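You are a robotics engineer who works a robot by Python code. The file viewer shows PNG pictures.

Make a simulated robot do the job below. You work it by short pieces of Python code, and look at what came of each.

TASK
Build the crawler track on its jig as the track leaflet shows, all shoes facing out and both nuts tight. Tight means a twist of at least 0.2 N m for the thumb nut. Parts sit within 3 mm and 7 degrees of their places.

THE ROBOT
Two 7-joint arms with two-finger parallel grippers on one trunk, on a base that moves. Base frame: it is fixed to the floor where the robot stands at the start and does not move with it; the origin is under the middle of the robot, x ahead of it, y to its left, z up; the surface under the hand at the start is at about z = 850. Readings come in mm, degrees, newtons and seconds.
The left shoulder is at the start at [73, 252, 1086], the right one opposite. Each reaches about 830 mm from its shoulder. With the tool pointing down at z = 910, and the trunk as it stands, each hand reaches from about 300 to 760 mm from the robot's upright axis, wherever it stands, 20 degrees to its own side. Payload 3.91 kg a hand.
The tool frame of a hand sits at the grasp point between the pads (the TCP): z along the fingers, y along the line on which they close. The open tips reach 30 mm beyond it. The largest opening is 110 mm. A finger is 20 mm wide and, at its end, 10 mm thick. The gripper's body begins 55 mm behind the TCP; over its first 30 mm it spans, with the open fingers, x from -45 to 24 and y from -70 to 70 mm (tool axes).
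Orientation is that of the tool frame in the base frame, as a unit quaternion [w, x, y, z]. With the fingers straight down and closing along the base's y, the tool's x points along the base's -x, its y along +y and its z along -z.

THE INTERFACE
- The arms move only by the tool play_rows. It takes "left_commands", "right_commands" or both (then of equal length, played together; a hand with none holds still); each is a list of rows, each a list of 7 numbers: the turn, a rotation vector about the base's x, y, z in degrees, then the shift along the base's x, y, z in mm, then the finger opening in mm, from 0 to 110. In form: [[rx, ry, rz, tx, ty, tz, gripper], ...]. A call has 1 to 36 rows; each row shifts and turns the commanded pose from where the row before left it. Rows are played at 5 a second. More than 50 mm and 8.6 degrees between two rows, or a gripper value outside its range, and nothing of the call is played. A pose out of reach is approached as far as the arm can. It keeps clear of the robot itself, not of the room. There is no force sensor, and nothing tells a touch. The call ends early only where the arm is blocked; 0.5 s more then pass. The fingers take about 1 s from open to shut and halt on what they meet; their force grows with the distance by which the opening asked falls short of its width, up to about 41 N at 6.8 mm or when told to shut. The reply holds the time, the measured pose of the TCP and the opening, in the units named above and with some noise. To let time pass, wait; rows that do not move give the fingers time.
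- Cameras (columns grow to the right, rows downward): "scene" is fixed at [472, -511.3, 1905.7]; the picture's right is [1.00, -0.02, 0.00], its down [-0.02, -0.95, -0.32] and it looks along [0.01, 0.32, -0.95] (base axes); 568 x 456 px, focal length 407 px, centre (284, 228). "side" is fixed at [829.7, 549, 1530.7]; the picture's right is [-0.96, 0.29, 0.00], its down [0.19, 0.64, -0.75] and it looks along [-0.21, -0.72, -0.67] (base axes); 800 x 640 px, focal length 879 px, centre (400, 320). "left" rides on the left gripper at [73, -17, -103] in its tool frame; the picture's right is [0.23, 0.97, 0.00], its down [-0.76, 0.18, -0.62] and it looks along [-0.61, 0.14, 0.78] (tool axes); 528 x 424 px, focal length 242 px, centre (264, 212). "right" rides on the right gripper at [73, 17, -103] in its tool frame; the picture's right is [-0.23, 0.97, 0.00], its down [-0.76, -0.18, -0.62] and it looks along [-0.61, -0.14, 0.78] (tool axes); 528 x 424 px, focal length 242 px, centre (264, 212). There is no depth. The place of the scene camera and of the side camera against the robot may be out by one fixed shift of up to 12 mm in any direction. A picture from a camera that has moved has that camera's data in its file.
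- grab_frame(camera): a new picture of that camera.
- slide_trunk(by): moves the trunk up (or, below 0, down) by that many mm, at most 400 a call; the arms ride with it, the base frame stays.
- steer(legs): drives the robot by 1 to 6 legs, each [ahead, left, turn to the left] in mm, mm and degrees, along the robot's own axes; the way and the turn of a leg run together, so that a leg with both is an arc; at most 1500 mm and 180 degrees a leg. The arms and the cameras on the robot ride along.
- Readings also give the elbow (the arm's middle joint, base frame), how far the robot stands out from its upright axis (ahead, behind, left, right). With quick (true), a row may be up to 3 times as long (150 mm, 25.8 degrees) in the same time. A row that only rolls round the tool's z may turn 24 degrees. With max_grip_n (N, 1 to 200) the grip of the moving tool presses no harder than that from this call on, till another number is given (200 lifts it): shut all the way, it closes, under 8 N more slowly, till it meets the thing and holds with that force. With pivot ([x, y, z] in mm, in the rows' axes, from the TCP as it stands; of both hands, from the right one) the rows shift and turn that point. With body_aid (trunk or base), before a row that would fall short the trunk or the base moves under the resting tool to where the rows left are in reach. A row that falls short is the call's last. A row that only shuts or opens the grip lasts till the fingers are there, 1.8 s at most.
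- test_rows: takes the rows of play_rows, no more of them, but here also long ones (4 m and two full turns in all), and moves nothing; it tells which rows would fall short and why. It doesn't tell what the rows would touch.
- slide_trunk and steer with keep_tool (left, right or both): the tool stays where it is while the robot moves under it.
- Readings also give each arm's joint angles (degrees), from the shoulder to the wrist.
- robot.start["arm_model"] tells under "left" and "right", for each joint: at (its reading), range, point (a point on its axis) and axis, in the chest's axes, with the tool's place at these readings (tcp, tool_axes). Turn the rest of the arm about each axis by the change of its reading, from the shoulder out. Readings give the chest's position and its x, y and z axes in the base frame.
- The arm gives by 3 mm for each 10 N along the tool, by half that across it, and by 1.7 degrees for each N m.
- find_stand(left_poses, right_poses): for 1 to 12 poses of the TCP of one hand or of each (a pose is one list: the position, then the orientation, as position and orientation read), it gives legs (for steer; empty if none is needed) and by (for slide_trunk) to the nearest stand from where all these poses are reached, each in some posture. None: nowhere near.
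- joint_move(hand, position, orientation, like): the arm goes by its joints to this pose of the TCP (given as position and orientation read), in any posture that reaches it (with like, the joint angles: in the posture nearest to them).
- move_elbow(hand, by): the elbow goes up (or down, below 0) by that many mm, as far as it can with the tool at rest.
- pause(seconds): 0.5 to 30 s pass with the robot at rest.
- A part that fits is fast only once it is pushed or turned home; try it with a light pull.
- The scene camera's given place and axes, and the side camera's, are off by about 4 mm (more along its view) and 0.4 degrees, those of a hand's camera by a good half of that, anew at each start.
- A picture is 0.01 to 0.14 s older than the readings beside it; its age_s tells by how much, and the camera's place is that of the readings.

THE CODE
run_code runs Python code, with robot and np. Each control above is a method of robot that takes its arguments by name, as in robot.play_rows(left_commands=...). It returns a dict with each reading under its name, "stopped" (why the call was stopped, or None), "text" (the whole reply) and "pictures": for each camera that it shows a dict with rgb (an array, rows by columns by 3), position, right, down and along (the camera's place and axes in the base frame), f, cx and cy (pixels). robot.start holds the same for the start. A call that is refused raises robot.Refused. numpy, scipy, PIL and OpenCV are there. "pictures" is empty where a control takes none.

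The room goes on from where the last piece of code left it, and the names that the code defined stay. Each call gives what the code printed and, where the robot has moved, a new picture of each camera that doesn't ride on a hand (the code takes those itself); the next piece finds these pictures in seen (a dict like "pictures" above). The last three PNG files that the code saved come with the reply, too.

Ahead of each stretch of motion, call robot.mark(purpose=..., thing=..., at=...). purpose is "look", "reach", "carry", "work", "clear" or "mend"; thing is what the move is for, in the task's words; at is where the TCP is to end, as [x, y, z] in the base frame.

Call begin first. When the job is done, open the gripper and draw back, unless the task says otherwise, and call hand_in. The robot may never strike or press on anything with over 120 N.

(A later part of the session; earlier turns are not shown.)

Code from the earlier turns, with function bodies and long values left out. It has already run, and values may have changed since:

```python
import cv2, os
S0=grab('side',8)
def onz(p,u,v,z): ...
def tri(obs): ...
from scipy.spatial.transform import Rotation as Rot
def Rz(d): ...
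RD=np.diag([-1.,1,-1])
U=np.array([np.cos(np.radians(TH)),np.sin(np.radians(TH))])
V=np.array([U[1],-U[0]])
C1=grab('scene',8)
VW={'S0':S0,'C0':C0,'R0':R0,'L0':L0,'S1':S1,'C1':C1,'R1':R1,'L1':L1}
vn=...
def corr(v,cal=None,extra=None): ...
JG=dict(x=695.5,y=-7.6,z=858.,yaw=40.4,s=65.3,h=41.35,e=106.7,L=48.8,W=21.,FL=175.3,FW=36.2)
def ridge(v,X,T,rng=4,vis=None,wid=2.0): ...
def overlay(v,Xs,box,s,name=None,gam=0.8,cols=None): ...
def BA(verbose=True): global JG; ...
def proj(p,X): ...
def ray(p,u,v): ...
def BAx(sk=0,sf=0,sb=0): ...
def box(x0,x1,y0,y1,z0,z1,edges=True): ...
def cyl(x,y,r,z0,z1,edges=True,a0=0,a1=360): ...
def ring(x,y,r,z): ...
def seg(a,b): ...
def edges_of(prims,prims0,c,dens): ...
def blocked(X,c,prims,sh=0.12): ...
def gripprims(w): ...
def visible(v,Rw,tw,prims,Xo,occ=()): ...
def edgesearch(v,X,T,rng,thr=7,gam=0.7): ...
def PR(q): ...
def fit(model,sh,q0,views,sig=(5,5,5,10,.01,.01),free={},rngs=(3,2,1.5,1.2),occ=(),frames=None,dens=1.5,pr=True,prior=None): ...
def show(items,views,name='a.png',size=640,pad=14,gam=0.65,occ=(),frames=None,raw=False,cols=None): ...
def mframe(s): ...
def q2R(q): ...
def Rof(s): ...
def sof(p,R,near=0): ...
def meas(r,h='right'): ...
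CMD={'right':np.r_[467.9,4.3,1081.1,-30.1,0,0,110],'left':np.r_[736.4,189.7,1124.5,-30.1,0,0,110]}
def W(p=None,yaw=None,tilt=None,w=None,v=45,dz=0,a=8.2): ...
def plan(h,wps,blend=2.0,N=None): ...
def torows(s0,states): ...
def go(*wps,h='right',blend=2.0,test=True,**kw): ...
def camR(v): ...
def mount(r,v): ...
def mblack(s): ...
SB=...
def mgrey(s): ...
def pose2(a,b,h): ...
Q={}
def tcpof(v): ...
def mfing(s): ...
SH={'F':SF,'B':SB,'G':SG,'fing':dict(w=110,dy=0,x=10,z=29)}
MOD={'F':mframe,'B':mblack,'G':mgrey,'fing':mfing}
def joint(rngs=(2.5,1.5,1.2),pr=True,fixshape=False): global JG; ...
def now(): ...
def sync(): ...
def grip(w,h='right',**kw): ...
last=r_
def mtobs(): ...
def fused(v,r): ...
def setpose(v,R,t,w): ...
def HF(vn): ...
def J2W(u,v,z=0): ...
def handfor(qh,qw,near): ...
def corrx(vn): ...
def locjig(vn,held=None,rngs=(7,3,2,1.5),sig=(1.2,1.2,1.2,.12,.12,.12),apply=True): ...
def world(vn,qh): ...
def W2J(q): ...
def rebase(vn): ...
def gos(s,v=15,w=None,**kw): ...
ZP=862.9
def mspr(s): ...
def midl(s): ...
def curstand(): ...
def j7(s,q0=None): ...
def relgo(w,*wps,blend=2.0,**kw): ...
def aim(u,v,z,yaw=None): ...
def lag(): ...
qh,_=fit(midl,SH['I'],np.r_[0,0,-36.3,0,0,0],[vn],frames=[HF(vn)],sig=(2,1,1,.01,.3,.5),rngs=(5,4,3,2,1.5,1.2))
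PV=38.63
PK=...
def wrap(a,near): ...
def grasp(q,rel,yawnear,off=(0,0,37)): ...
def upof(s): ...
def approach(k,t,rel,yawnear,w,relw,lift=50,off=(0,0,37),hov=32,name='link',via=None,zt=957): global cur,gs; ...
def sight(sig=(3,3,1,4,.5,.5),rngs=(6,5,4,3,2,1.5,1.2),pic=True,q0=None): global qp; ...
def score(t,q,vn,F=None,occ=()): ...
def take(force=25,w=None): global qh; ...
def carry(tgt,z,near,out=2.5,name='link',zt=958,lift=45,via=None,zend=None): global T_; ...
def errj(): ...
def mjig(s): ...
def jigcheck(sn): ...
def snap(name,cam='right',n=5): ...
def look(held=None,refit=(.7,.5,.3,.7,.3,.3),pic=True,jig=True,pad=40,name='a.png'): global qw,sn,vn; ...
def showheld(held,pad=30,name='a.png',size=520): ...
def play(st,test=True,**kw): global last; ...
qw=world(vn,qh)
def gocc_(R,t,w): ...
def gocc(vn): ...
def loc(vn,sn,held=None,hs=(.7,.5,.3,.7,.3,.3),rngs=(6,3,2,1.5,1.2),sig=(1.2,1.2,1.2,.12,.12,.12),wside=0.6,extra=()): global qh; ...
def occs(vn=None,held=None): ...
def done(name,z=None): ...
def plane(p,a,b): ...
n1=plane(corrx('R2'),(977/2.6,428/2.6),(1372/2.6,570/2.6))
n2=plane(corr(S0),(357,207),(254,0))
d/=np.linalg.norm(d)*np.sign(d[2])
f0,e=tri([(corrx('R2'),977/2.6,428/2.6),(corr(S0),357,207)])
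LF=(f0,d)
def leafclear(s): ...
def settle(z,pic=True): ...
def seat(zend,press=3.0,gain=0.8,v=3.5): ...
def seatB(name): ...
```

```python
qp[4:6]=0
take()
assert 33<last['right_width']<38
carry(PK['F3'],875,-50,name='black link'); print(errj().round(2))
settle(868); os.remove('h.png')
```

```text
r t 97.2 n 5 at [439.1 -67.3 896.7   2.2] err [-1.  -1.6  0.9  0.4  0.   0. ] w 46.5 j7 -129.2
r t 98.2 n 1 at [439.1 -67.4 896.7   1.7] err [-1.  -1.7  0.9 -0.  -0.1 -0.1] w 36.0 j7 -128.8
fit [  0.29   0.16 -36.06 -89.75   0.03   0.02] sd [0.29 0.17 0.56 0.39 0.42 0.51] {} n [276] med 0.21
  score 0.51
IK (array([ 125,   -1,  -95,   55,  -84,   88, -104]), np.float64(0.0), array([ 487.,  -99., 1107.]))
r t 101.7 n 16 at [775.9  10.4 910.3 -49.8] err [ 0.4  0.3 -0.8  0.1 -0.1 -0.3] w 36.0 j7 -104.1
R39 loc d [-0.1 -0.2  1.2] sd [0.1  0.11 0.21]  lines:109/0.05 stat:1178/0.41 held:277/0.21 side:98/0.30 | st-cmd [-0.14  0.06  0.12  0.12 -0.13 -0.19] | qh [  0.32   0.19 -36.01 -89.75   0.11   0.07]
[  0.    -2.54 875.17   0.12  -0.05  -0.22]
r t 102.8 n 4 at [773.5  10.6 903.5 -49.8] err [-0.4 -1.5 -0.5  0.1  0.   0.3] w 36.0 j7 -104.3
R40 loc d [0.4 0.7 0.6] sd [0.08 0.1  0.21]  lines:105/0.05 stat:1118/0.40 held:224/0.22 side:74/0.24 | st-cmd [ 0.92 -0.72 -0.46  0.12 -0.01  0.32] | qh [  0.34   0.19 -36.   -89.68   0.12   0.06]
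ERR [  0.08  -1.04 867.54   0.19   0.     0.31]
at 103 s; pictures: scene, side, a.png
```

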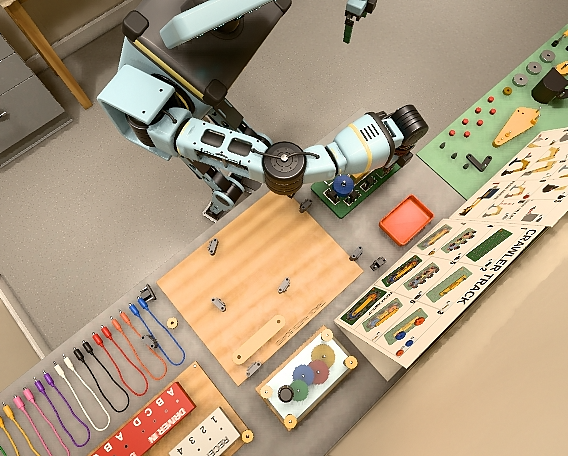

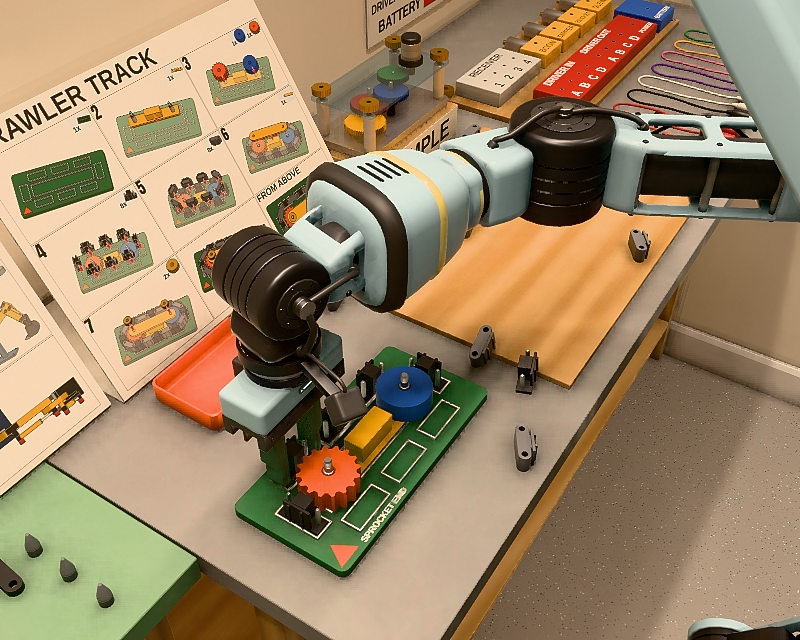

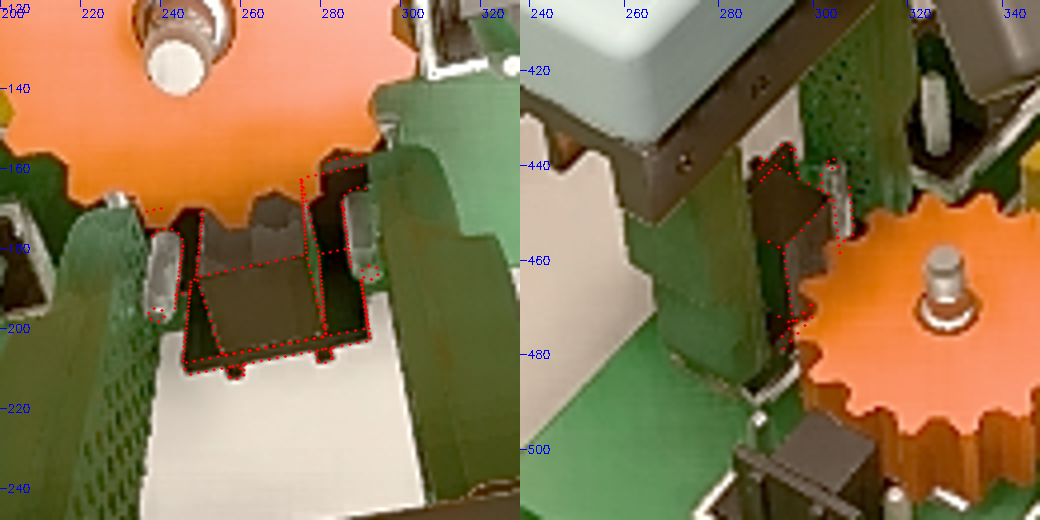

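```python
def nudge(dz=0.0,gain=1.0,pic=False):
    rebase(vn); s=aim(*T_[:2],qw[2]-dz,T_[2]); s=CMD['right'][:6]+gain*(s-CMD['right'][:6]); s[4:6]=CMD['right'][4:6]
    go(W(s[:3],s[3],s[4:6],v=2),blend=1); look(cur['t'],refit=(.3,.3,.1,.4,.2,.2),pic=pic,pad=30); print('ERR',errj().round(2))
def centre(tol=0.7,dz=0.0):
    for i in range(2):
        if np.abs(errj()[:2]).max()>tol: nudge(dz,0.85)
    assert np.abs(errj()[:2]).max()<=tol+0.15
centre()
seatB('bF3')
approach('B6','B',-90,-55,47,45,name='black link')
sight()
```

```text
r t 103.1 n 1 at [774.2  11.5 903.1 -49.8] err [ 0.2 -0.5 -0.4  0.1  0.  -0.1] w 36.0 j7 -104.0
R41 loc d [-0.5 -0.3  0.1] sd [0.09 0.09 0.21]  lines:104/0.04 stat:1133/0.43 held:218/0.21 side:68/0.27 | st-cmd [-0.27 -0.46 -0.34  0.16 -0.08 -0.  ] | qh [  0.36   0.2  -36.   -89.68   0.14   0.06]
ERR [ -0.64  -0.28 867.2    0.19  -0.07   0.29]
r t 104.0 n 4 at [773.5  13.2 901.3 -50.3] err [-0.4  1.2  5.4 -0.4  0.  -0.2] w 36.0 j7 -103.3
R42 loc d [ 0.1 -0.7 -0.7] sd [0.08 0.09 0.2 ]  lines:102/0.05 stat:1113/0.44 held:200/0.23 side:57/0.33 | st-cmd [-0.28  0.23  3.75 -0.37 -0.02 -0.17] | qh [  0.34   0.18 -35.98 -89.71   0.18  -0.  ]
ERR [ -0.28   0.31 863.68  -0.36  -0.11   0.06]
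IK (array([ 121,   15,  -92,   35,  -88,   89, -134]), np.float64(0.0), array([ 439., -178., 1085.]))
r t 107.4 n 14 at [ 735.  -261.6  919.8  -55.8] err [-1.3 -0.2  0.1 -0.1  0.3 -0. ] w 46.8 j7 -135.4
fit [ 736.5  -262.02  851.18   34.29    0.13    0.11] sd [0.15 0.26 0.63 0.35 0.3  0.32] {} n [377] med 0.22
  moved by [ 0.16 -0.66  0.47  0.    0.13  0.11] score 0.43
at 107 s; pictures: scene, side, s.png, a.png
```

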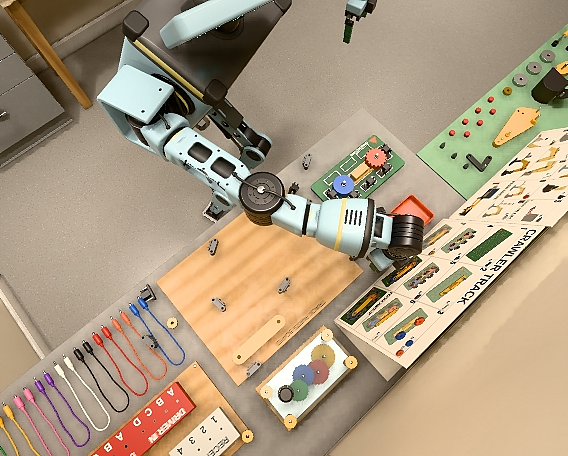

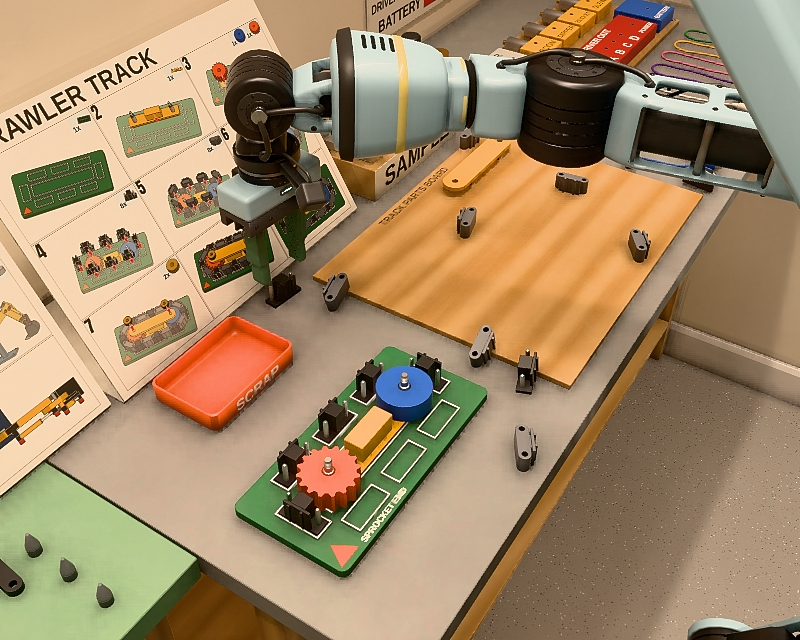

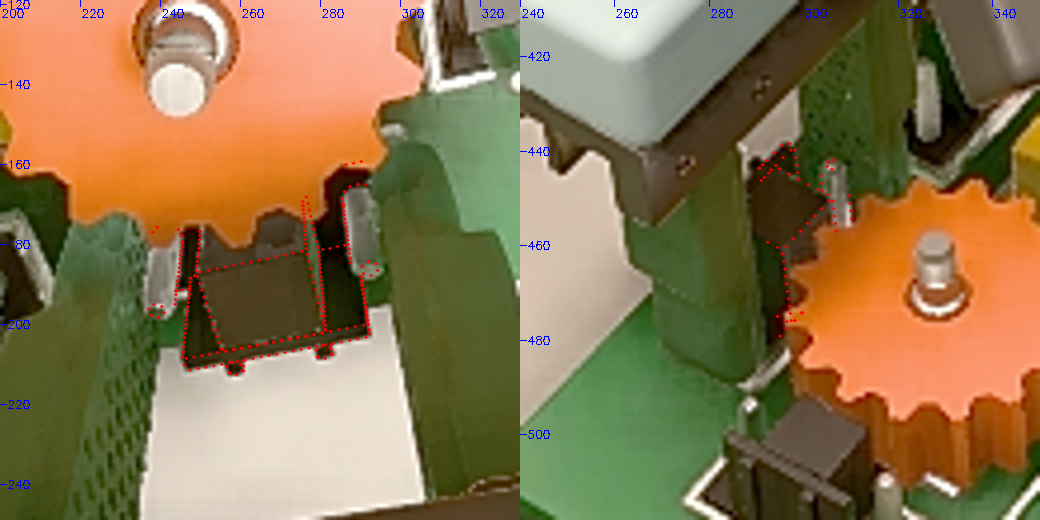

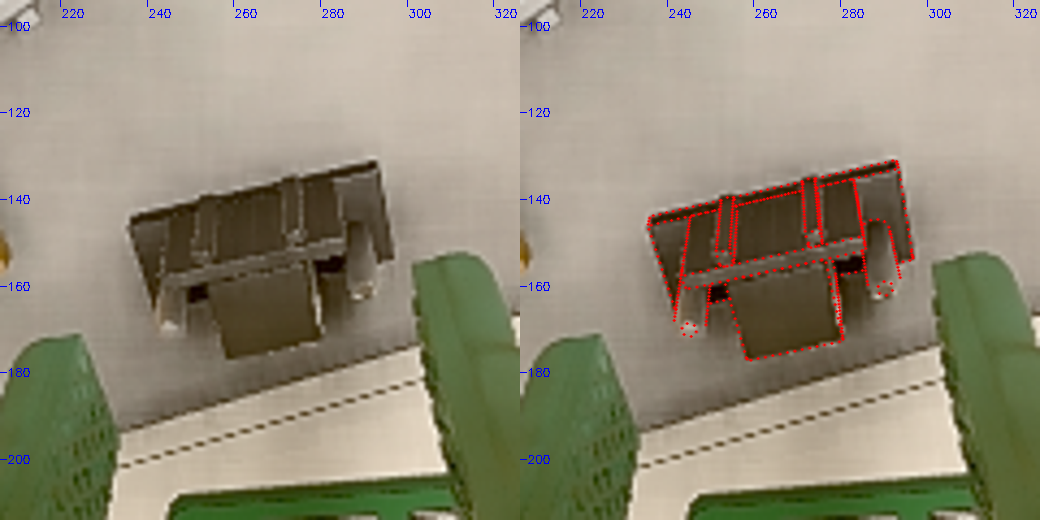

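```python
qp[4:6]=0
take()
assert 33<last['right_width']<38
carry(PK['N3'],875,-50,name='black link'); print(errj().round(2))
settle(868); os.remove('h.png')
```

```text
r t 108.6 n 5 at [ 738.3 -262.1  886.9  -55.8] err [ 1.8 -0.1 -1.3 -0.1 -0.4 -0. ] w 46.8 j7 -135.9
r t 109.5 n 1 at [ 738.4 -262.1  886.9  -55.8] err [ 1.9 -0.1 -1.3 -0.1 -0.4 -0. ] w 35.5 j7 -135.9
fit [ -1.12   0.12 -36.67  90.24   0.08   0.62] sd [0.32 0.18 0.69 0.37 0.42 0.4 ] {} n [312] med 0.27
  score 0.34
IK (array([127,   2, -96,  76, -83,  86, -87]), np.float64(0.0), array([ 478., -115., 1119.]))
r t 113.1 n 16 at [723.2  72.6 912.  -50.2] err [ 0.2  0.5  0.3 -0.3 -0.4 -0.2] w 35.5 j7 -86.2
R45 loc d [ 0.  -0.  -0.2] sd [0.16 0.15 0.22]  lines:34/0.08 stat:681/0.32 held:309/0.31 side:160/0.26 | st-cmd [ 0.3   1.21  0.42 -0.27 -0.35 -0.18] | qh [ -1.17   0.23 -36.62  90.     0.1    0.79]
[  1.07   3.04 875.46  -0.52  -0.2   -0.09]
r t 114.3 n 4 at [724.9  69.2 903.9 -49.6] err [ 0.4 -1.  -0.7 -0.  -0.1 -0.1] w 35.5 j7 -87.5
R46 loc d [ 0.4 -0.   0.3] sd [0.13 0.14 0.2 ]  lines:40/0.08 stat:669/0.32 held:283/0.31 side:163/0.39 | st-cmd [ 1.03 -0.69 -0.96 -0.02 -0.13  0.  ] | qh [ -1.12   0.18 -36.6   89.93   0.12   0.84]
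ERR [  0.23  -1.31 867.06  -0.08  -0.08   0.02]
at 114 s; pictures: scene, side, a.png
```

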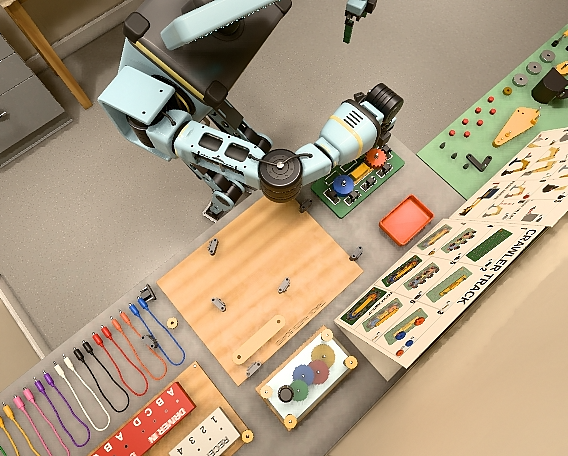

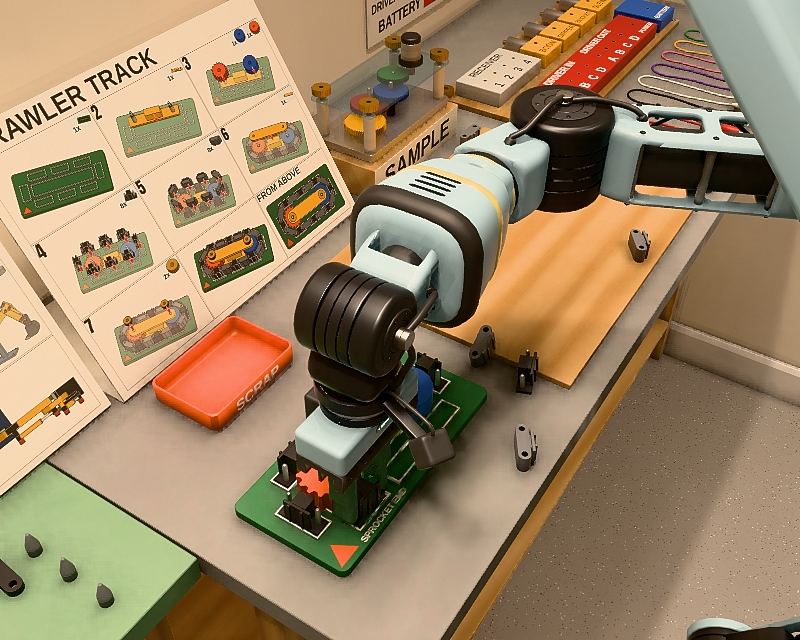

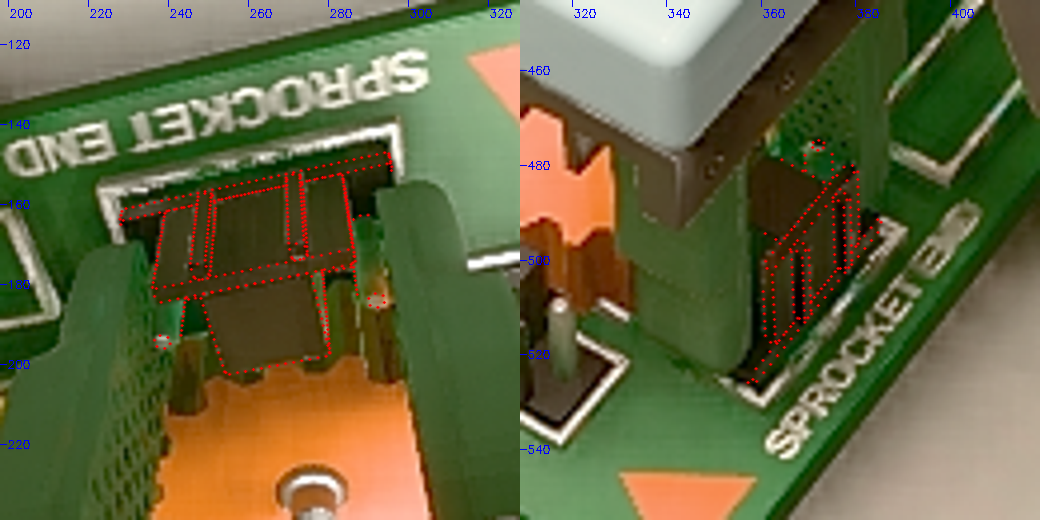

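```python
centre()
seatB('bN3')
approach('B2','B',-90,-30,47,45,name='black link')
sight(sig=(3,3,1.5,4,2,2))
```

```text
r t 114.9 n 2 at [724.   69.7 903.1 -49.6] err [-0.6 -0.4 -0.6 -0.1  0.  -0.1] w 35.5 j7 -87.2
R47 loc d [-0.6  0.6 -0.3] sd [0.13 0.14 0.21]  lines:20/0.07 stat:645/0.33 held:284/0.30 side:162/0.37 | st-cmd [-0.15  0.78 -0.62 -0.03 -0.   -0.04] | qh [ -1.15   0.19 -36.59  89.84   0.14   0.92]
ERR [  0.42   0.47 866.45  -0.13  -0.01   0.01]
r t 116.0 n 4 at [725.   69.8 900.4 -49.6] err [ 0.5 -0.6  3.9 -0.1  0.1  0. ] w 35.5 j7 -87.2
R48 loc d [-0.3  0.2 -0.6] sd [0.13 0.13 0.19]  lines:33/0.05 stat:618/0.33 held:280/0.36 side:152/0.36 | st-cmd [ 0.    0.15  2.88 -0.14  0.03  0.08] | qh [ -1.32   0.2  -36.46  89.78   0.22   1.05]
ERR [  0.15   0.43 862.9   -0.23   0.18   0.11]
IK (array([ 130,   33, -103,  119,  -83,   92,  -93]), np.float64(0.0), array([ 357., -247., 1130.]))
r t 119.2 n 13 at [526.4 -40.  923.3 -31.9] err [ 0.4 -1.1  0.1 -0.   0.5  0.2] w 46.5 j7 -93.7
fit [514.99 -49.53 857.08  57.83  -8.45  10.32] sd [0.15 0.32 0.67 0.38 0.42 0.4 ] {} n [361] med 0.23
  moved by [ 0.73 -0.14  1.09 -0.29  0.29  0.48] score 0.37
at 119 s; pictures: scene, side, s.png, a.png
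```

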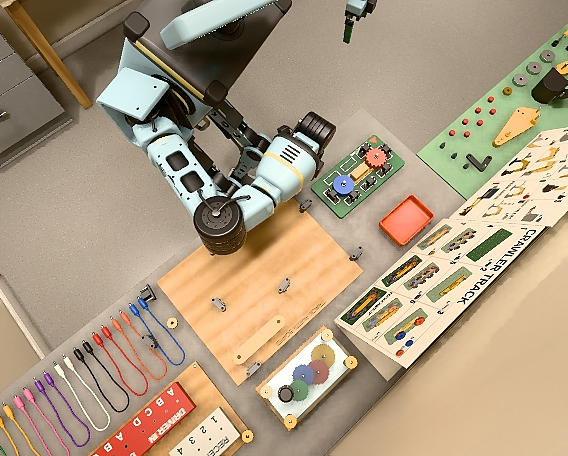

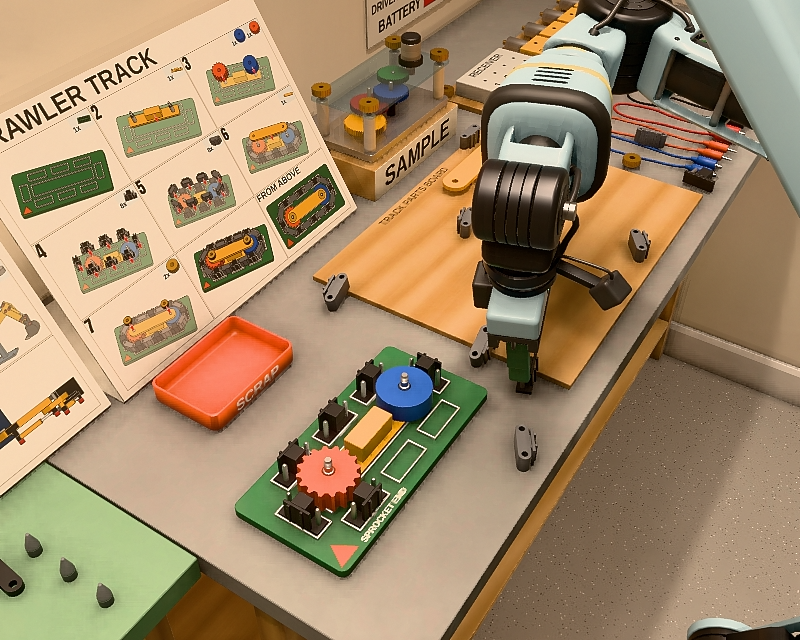

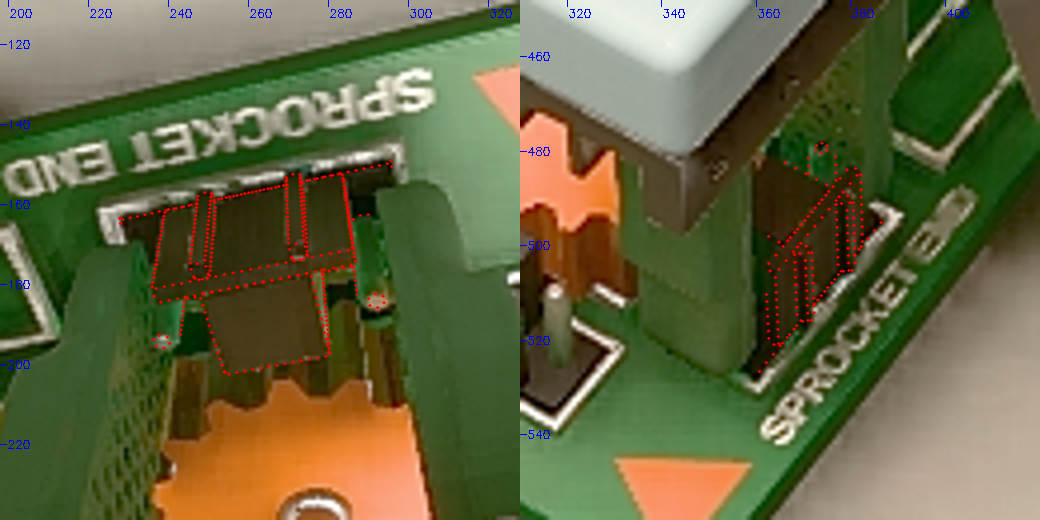

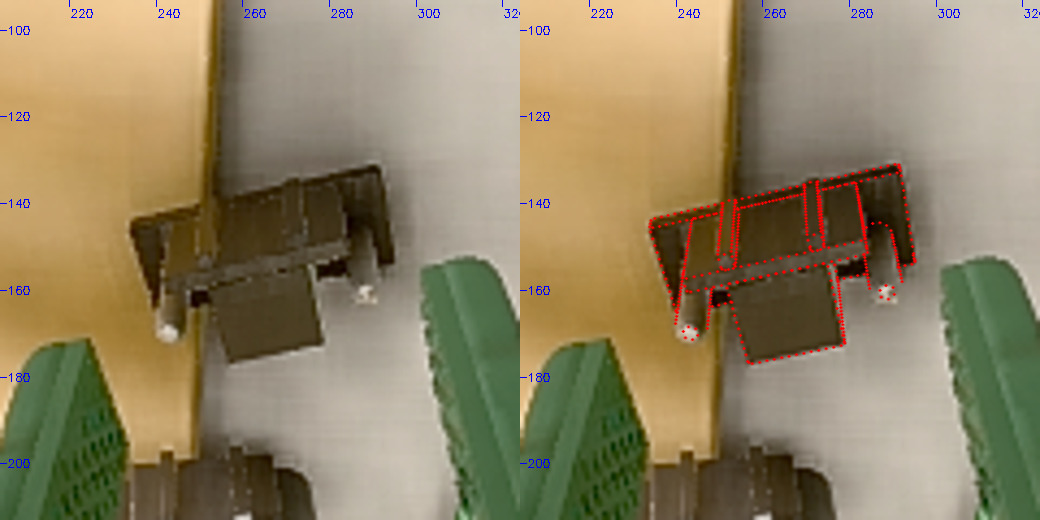

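```python
def settle(z,pic=True,gain=0.88):
    rebase(vn); s=aim(*T_[:2],z,T_[2]); dz=CMD['right'][2]-s[2]; s[:2]=CMD['right'][:2]+gain*(s[:2]-CMD['right'][:2])
    go(W(s[:3]+[0,0,0.35*dz],s[3],s[4:6],v=3.5),W(s[:3],v=3),blend=1); look(cur['t'],refit=(.3,.3,.1,.4,.2,.2),pic=pic,pad=30); print('ERR',errj().round(2))
take()
assert 33<last['right_width']<38
carry(PK['N1'],875,-50,out=2,name='black link'); print(errj().round(2))
settle(868.3)
```

```text
r t 120.5 n 5 at [521.1 -42.4 892.5 -32. ] err [-0.5  1.7 -0.6  0.2 -0.4 -0.4] w 46.5 j7 -92.9
r t 121.5 n 1 at [521.2 -42.4 892.5 -32. ] err [-0.4  1.7 -0.6  0.2 -0.4 -0.4] w 35.9 j7 -92.9
fit [  0.42   0.02 -36.89  89.89   0.13  -0.01] sd [0.33 0.25 0.67 0.43 0.51 0.41] {} n [282] med 0.29
  score 0.31
IK (array([128,  24, -96, 103, -85,  86, -83]), np.float64(0.0), array([ 398., -218., 1122.]))
r t 124.0 n 11 at [626.   -9.6 912.6 -49.4] err [ 0.9  0.7  0.7  0.1 -0.1 -0. ] w 35.9 j7 -82.9
R51 loc d [-0.8 -0.2 -0.1] sd [0.14 0.14 0.23]  lines:69/0.07 stat:696/0.38 held:267/0.26 side:141/0.30 | st-cmd [-0.46  0.65  0.04  0.26 -0.16  0.02] | qh [  0.55   0.1  -36.83  89.91   0.19   0.03]
[  0.08   2.6  875.1    0.28  -0.09   0.01]
r t 125.0 n 4 at [626.5 -11.8 905.7 -49.8] err [ 0.4 -0.4  0.6 -0.3 -0.1 -0. ] w 35.9 j7 -82.7
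R52 loc d [-0.2  0.3  0.1] sd [0.13 0.13 0.22]  lines:67/0.06 stat:607/0.40 held:262/0.27 side:136/0.45 | st-cmd [ 0.1   0.64  0.12 -0.21 -0.07  0.01] | qh [  0.58   0.11 -36.82  89.87   0.22   0.05]
ERR [  0.48   0.67 868.42  -0.25  -0.03  -0.01]
at 125 s; pictures: scene, side, h.png, a.png
```

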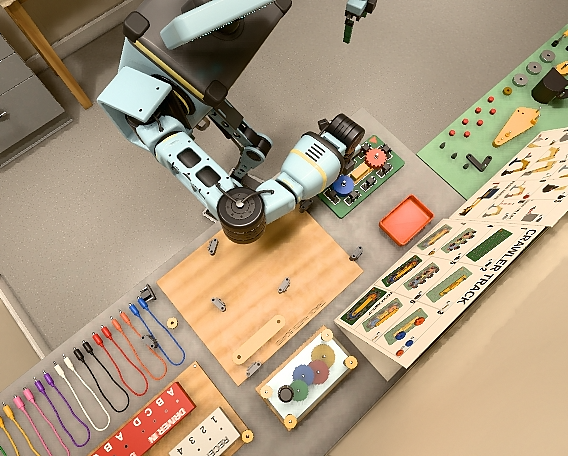

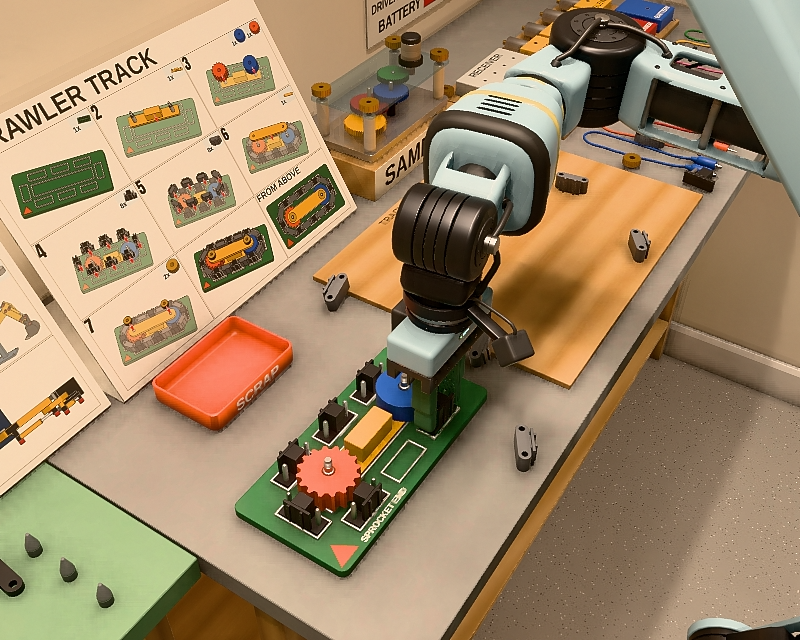

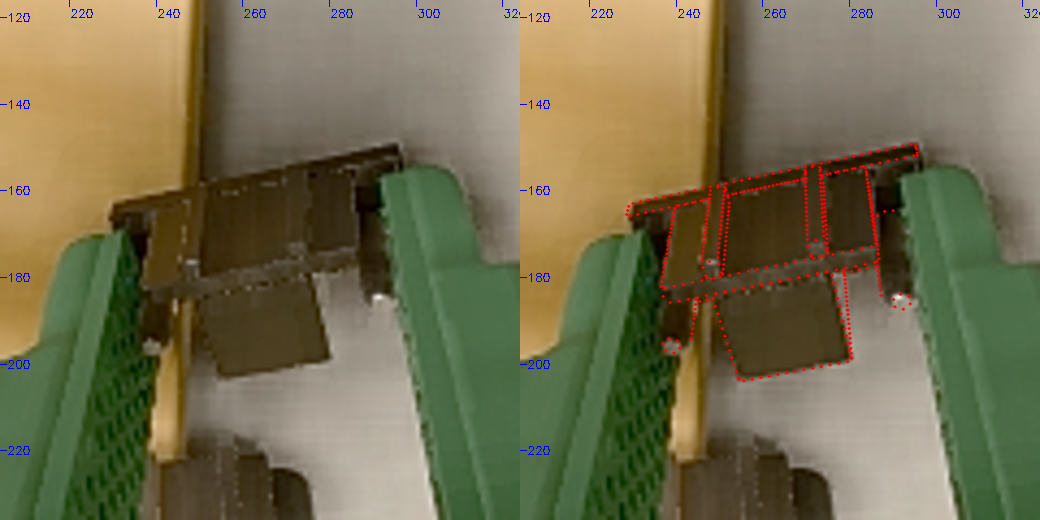

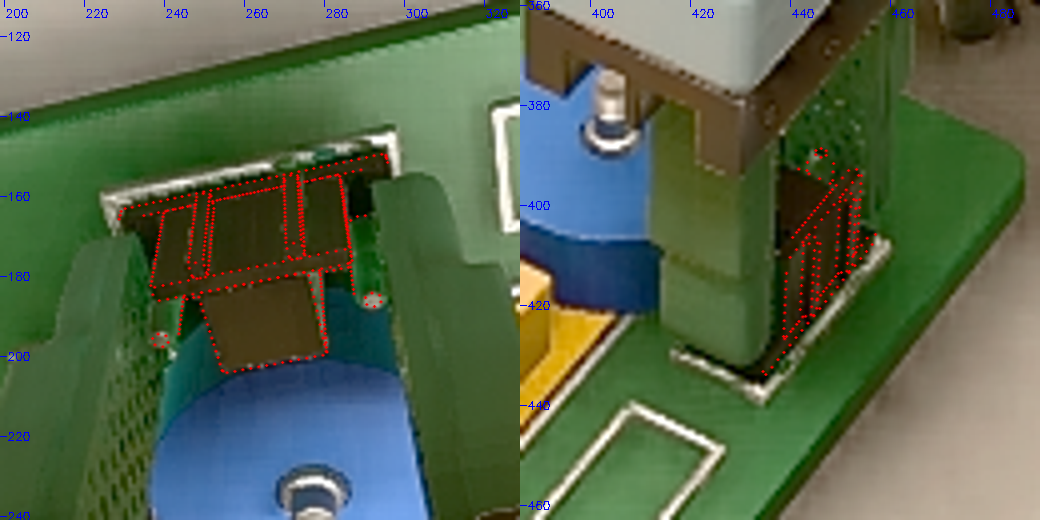

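```python
seatB('bN1'); os.remove('s.png')
c1=corr(C1); a=onz(c1,100+290/6,200+505/6,866);b=onz(c1,100+338/6,200+595/6,866); print(a,b)
psi=118; q0=np.r_[(a+b)[:2]/2,850.7+12,psi,-90*np.cos(np.radians(psi)),-90*np.sin(np.radians(psi))]
snap('Cx','scene',8)
best=None
for dx in(-3,0,3):
  for dy in(-3,0,3):
    q,_=fit(mblack,SB,q0+[dx,dy,0,0,0,0],['S22','Cx'],sig=(3,3,2,6,6,6),pr=False); sc=score('B',q,'S22')+score('B',q,'Cx')
    if best is None or sc>best[0]: best=(sc,q)
Q['B8']=best[1]; print(best,PR(Q['B8'])[0].round(2))
for n in('R7','R8','R12','R13'): print(n,proj(corr(VW[n]),Q['B8'][:3]).round())
show([(mblack,SB,Q['B8'])],['S22','Cx'],raw=True,pad=14,size=560)
```

```text
r t 126.0 n 4 at [627.2 -11.8 900.7 -49.8] err [ 0.9 -0.3  4.  -0.2 -0.1 -0.1] w 35.9 j7 -82.8
R53 loc d [-0.9  0.6 -0.5] sd [0.14 0.12 0.21]  lines:64/0.06 stat:549/0.38 held:264/0.27 side:124/0.37 | st-cmd [ 0.04  0.08  3.32 -0.2  -0.1  -0.02] | qh [  0.65   0.16 -36.72  89.91   0.23   0.07]
ERR [  0.19   0.02 863.32  -0.21  -0.11  -0.03]
[ 131.52376023 -307.75648336  866.        ] [ 155.56747937 -346.89553453  866.        ]
(1.2500950392207857, array([ 141.16931927, -325.9869227 ,  861.60396464,  120.95762823,   46.97974815,  -76.96998252])) [[-0.52 -0.   -0.85]
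 [ 0.85  0.01 -0.52]
 [ 0.01 -1.   -0.  ]]
R7 [322. 246.]
R8 [325. 271.]
R12 [-66. 169.]
R13 [-108.  195.]
at 126 s; pictures: scene, side, a.png
```

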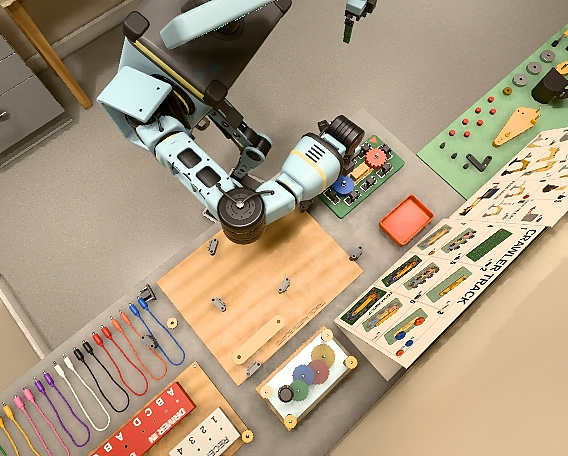

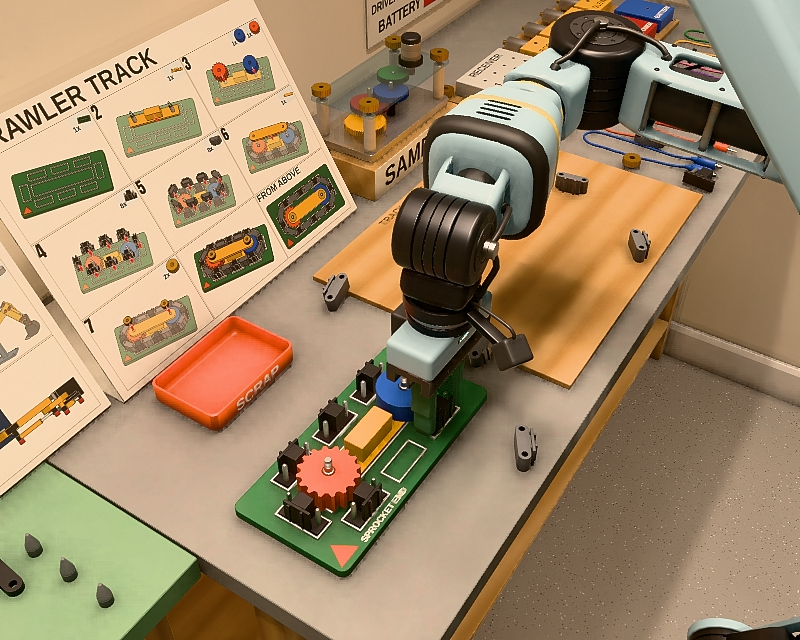

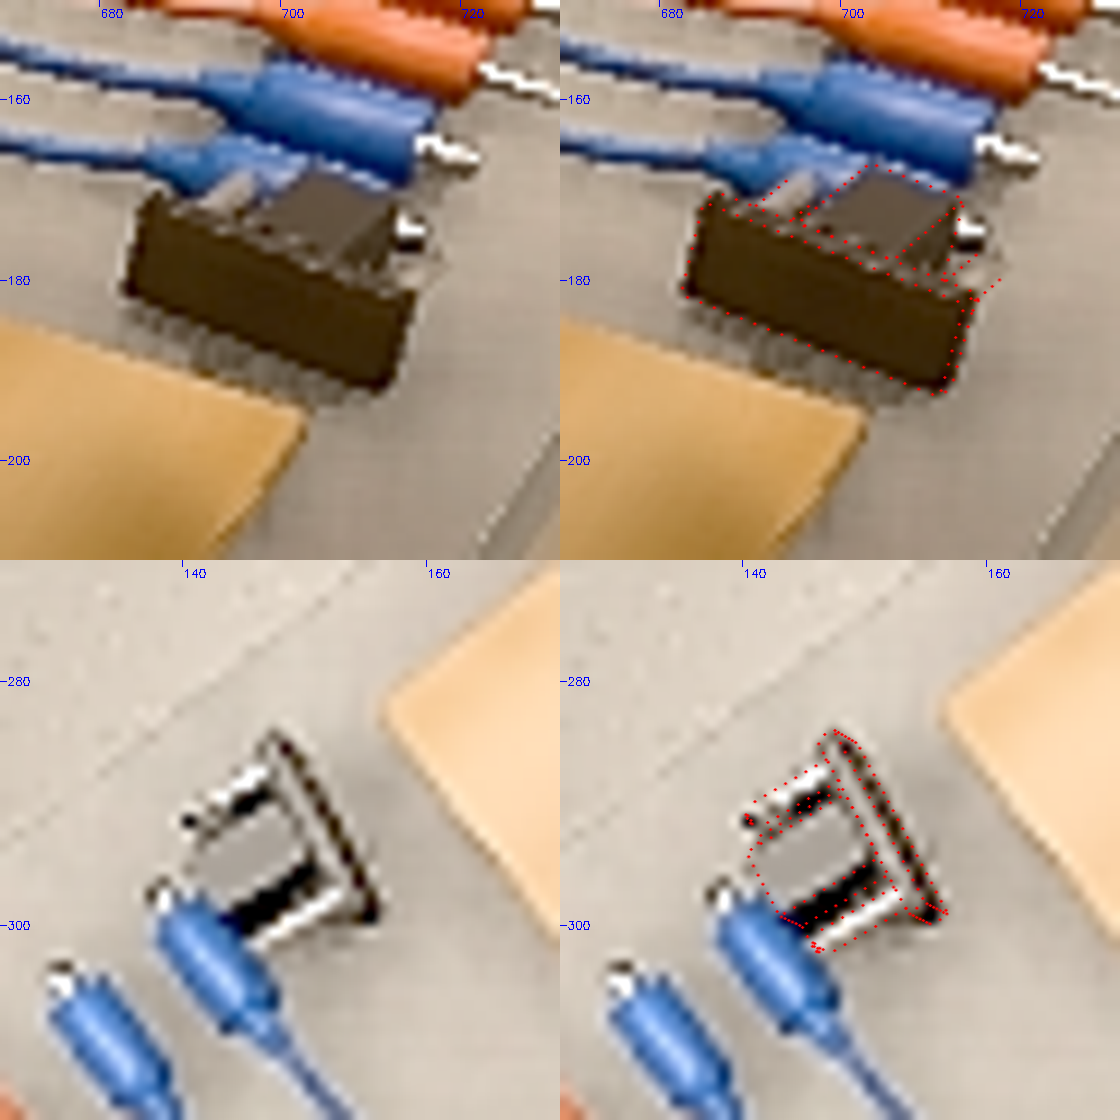

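```python
R8_,t8=PR(Q['B8']); cx_=corr(VW['Cx']); s22=corr(VW['S22'])
for nm,q in[('tip',(138.2,297.4)),('b0',(139.8,299.2)),('b1',(145.6,306.6)),('tail',(148.9,310.2)),('cable',(152.5,315.3))]:
    X=onz(cx_,*q,857.5); print(nm,X.round(1),(R8_.T@(X-t8)).round(1))
print(tri([(cx_,130,304),(s22,680+(476-100)/9,160+(160-99)/9)]))
def tiltpose(q,alpha,rel,off,near):
    """hand leaning from the part's +z toward its -y by alpha"""
    R,t=PR(q); A_=Rot.from_euler('x',alpha,degrees=True).as_matrix(); H=R@A_@Rz(rel)
    return sof(t+R@np.array(off,float)+H@[0,0,29.],H@RD,near)
qN2=np.r_[J2W(0,PV,ZP),JG['yaw'],0,0]
for rel,n1,n2 in[(90,-149,-229),(-90,31,-49)]:
    for al in(30,37,45):
        a=tiltpose(Q['B8'],al,rel,[0,0,13],n1); b=tiltpose(qN2,al,rel,[0,0,13],n2)
        print(rel,al,a.round(),j7(a),b.round(),j7(b))
```

```text
tip [ 105.7 -340.3  857.5] [ 6.3  4.  37.7]
b0 [ 110.3 -345.   857.5] [-0.2  4.  36.2]
b1 [ 127.1 -364.2  857.5] [-25.3   3.8  32. ]
tail [ 136.4 -373.4  857.5] [-38.    3.7  28.8]
cable [ 146.7 -386.5  857.5] [-54.5   3.6  26.8]
(array([  84.81354891, -356.23904385,  855.85515706]), [array([-0.3, -0.2]), array([-0.7,  0.2])])
90 30 [ 109. -346.  876. -149.   32.  -51.] (array([ 103,  118, -107,   81,  -17,   86, -123]), np.float64(0.0), array([ -84., -167., 1119.])) [ 685.   18.  901. -230.   23.   19.] (array([123,  10, -98,  65, -56,  92,  74]), np.float64(0.0), array([ 456., -156., 1095.]))
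90 37 [ 110. -345.  879. -149.   28.  -45.] (array([ 101,  121, -102,   86,  -24,   82, -118]), np.float64(0.0), array([ -89., -157., 1129.])) [ 687.   16.  899. -230.   28.   24.] (array([121,   7, -99,  58, -50,  96,  69]), np.float64(0.0), array([ 463., -145., 1086.]))
90 45 [ 113. -344.  882. -149.   24.  -38.] (array([ 100,  123,  -97,   92,  -32,   77, -112]), np.float64(0.0), array([ -94., -147., 1139.])) [ 689.   14.  896. -230.   34.   29.] (array([ 119,    4, -100,   48,  -44,  102,   64]), np.float64(0.0), array([ 473., -129., 1073.]))
-90 30 [ 109. -346.  876.   31.   32.  -51.] (array([ 170,  140, -104,   82,  -72,  115, -172]), np.float64(362.8), array([-66., -97., 905.])) [685.  18. 901. -50.  23.  19.] (array([ 121,   10,  -95,   65,  -59,   94, -106]), np.float64(0.0), array([ 456., -156., 1087.]))
-90 37 [ 110. -345.  879.   31.   28.  -45.] (array([ 170,  138, -104,   87,  -76,  115, -172]), np.float64(350.1), array([ -65., -104.,  909.])) [687.  16. 899. -50.  28.  24.] (array([ 120,    8,  -96,   57,  -53,   98, -110]), np.float64(0.0), array([ 463., -146., 1078.]))
-90 45 [ 113. -344.  882.   31.   24.  -38.] (array([ 170,  137, -105,   92,  -80,  115, -172]), np.float64(335.3), array([ -64., -112.,  914.])) [689.  14. 896. -50.  34.  29.] (array([ 118,    4,  -96,   48,  -47,  104, -115]), np.float64(0.0), array([ 472., -130., 1066.]))
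at 126 s; pictures: none, as the robot has not moved
```

```python
def grasp(q,rel,yawnear,off=(0,0,37)):
    R,t=PR(q); al=cur.get('alpha',0) if isinstance(cur,dict) else 0
    H=R@Rot.from_euler('x',al,degrees=True).as_matrix()@Rz(rel)
    return sof(t+R@np.array(off,float)+(H@[0,0,29.] if al else 0),H@RD,yawnear)
def inhand(q,s):
    H=Rof(s)@RD; R,t=PR(q); return sof(H.T@(t-s[:3]),H.T@R@RD,0)
def take(force=25,w=None,v=13,sg=(2,.7,1.2,2,.7,1)):
    global qh
    rebase(vn); g=grasp(qp,cur['rel'],CMD['right'][3],cur['off']); u=upof(g); q0=inhand(qp,g)
    go(W(g[:3]+u*20,g[3],g[4:6],w=w,v=12),W(g[:3],v=v))
    grip(0,max_grip_n=force); look(jig=False); t=cur['t']; best=None
    for dx in(0,-1.5,1.5,-3,3):
        q,_=fit(MOD[t],SH[t],q0+[dx,0,0,0,0,0],[vn],frames=[HF(vn)],sig=sg,rngs=(3,2,1.5,1.2),pr=False,prior=q0); sc=score(t,q,vn,HF(vn))
        if best is None or sc>best[0]: best=(sc,q)
    qh,_=fit(MOD[t],SH[t],best[1],[vn],frames=[HF(vn)],sig=sg,rngs=(1.5,1.2),prior=q0); print('  score',round(best[0],2),'d',(qh-q0).round(2))
    show([(MOD[t],SH[t],qh)],[vn],'h.png',frames=[HF(vn)],raw=True,pad=25,size=520)
Q['B8'][2]=863
cur=dict(k='B8',t='B',rel=90,off=(0,-1.4,11.6),w=44,alpha=35); gs=grasp(Q['B8'],90,-149,cur['off']); u=upof(gs); print(gs.round(1),u.round(2))
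robot.mark(purpose='reach',thing='black link',at=[float(x) for x in gs[:3]])
wps=[W(dz=52,v=20),W([420,-190,965],-95,gs[4:6]*0.35,w=46),W(gs[:3]+u*50+[35,25,45],-143,gs[4:6]*0.92),W(gs[:3]+u*55+[0,0,4],gs[3],gs[4:6],v=25),W(gs[:3]+u*34,v=14)]
relgo(45,*wps,test='only')
st=plan('right',wps); 
def lowest(s):
    R=Rof(s); C=np.array([[x,y,z] for x in(-45,25) for y in(-72,72) for z in(-55,-85)]+[[x,y,30] for x in(-10,10) for y in(-33,33)]+[[100,17,-90],[70,17,-80]])@R.T+s[:3]; return C[:,2].min()
print(len(st),np.round([lowest(s) for s in st]))
```

```text
[ 111.  -344.6  880.9 -148.8   29.   -46.9] [-0.7  -0.43  0.57]
every row is in reach
23 [872. 886. 905. 917. 920. 921. 922. 923. 924. 925. 924. 922. 921. 921. 921. 922. 924. 920. 909. 896. 884. 877. 875.]
at 126 s; pictures: scene, side
```

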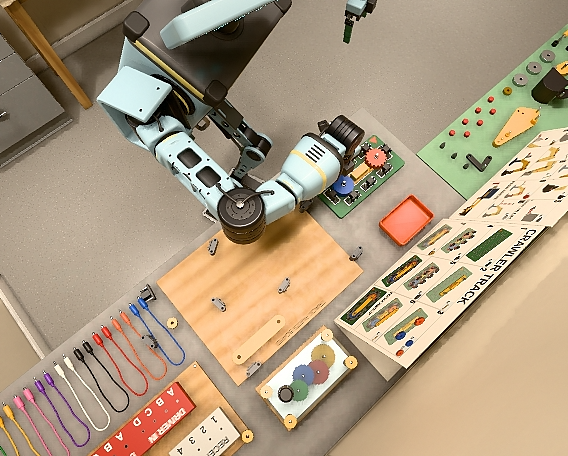

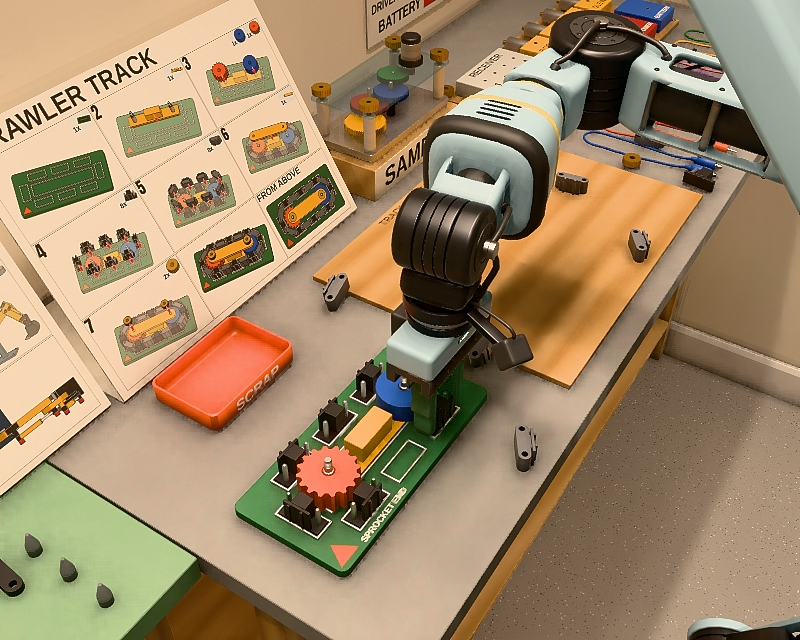

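```python
relgo(45,*wps); print(last['right_joint angles'],last['right_elbow'])
sight(sig=(3,3,1.5,4,3,3))
print(PR(qp)[0].round(2))
```

```text
r t 131.4 n 24 at [  88.  -358.6  899.6 -148.9] err [ 0.7  0.6 -0.7 -0.   0.   0.1] w 44.4 j7 -103.1
[133.4, 123.7, -105.0, 78.8, -42.7, 99.3, -103.1] [-98.8, -142.9, 1040.6]
fit [ 141.16 -325.43  863.03  120.4    47.87  -76.49] sd [0.29 0.27 0.61 0.59 0.71 0.77] {} n [313] med 0.3
  moved by [-0.    0.56  0.03 -0.56  0.89  0.48] score 0.53
[[-0.53 -0.01 -0.85]
 [ 0.85  0.03 -0.53]
 [ 0.03 -1.   -0.  ]]
at 131 s; pictures: scene, side, a.png
```

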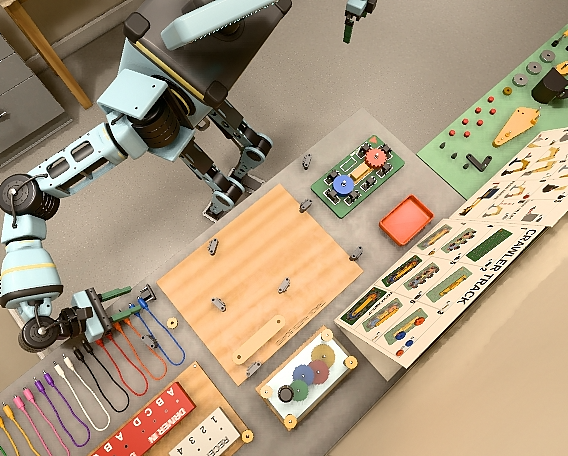

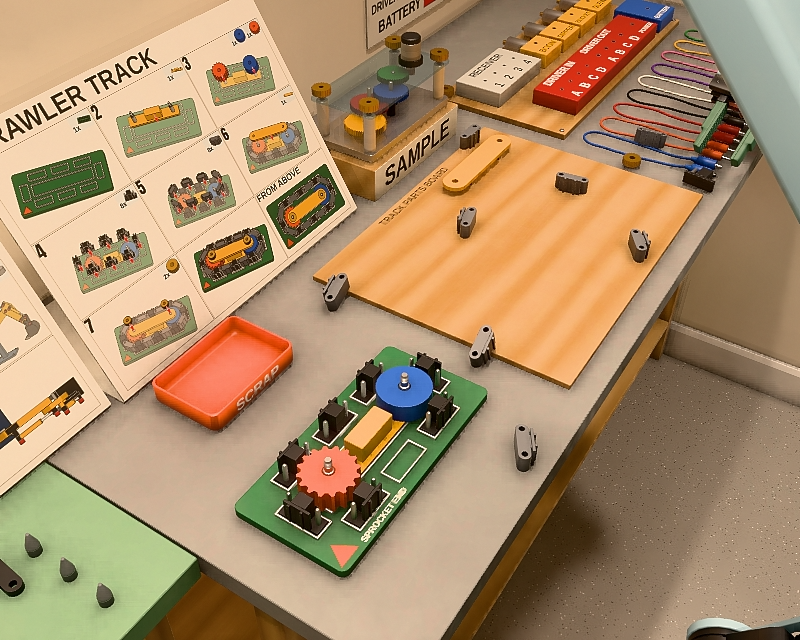

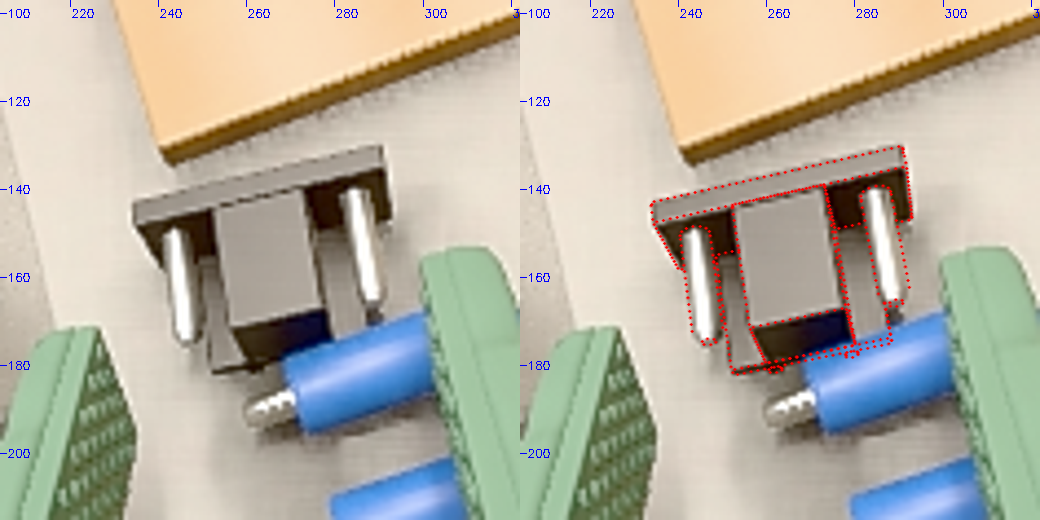

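```python
Rm=Rz(121.6)@Rot.from_euler('x',-90,degrees=True).as_matrix()
qp=sof(qp[:3],Rm@RD,120); print(qp)
take(v=9,sg=(2,.7,1.5,2,1,2)); print(qh)
g=sof(VW[vn]['tcp'][1],VW[vn]['tcp'][0]); Rh,th=PR(qh)
for nm,p in[('A',[-10,0,-29]),('B',[10,0,-29]),('tipc',[0,0,-29])]: print(nm,(Rh.T@(np.array(p)-th)).round(1))
```

```text
[ 141.1645699  -325.42642524  863.03224267  121.6          47.15873154  -76.65542407]
r t 132.9 n 6 at [ 110.1 -345.3  882.7 -148.3] err [-1.  -1.3  1.6  0.1 -0.1 -0.2] w 44.2 j7 -102.6
r t 133.9 n 1 at [ 110.  -345.8  882.7 -148.4] err [-1.1 -1.8  1.6 -0.   0.1 -0.3] w 36.2 j7 -102.7
fit [ -8.5   -0.14 -39.89 -88.42  -0.97  34.68] sd [0.41 0.2  0.65 0.72 0.56 0.88] {} n [247] med 0.44
  score 0.4 d [-2.99 -0.14 -0.59  1.58 -0.97 -0.32]
[ -8.49805928  -0.13639539 -39.89234825 -88.42303677  -0.96723026  34.68213538]
A [-0.2 -7.4  8.1]
B [ 0.4  9.  19.5]
tipc [ 0.1  0.8 13.8]
at 134 s; pictures: scene, side, h.png
```

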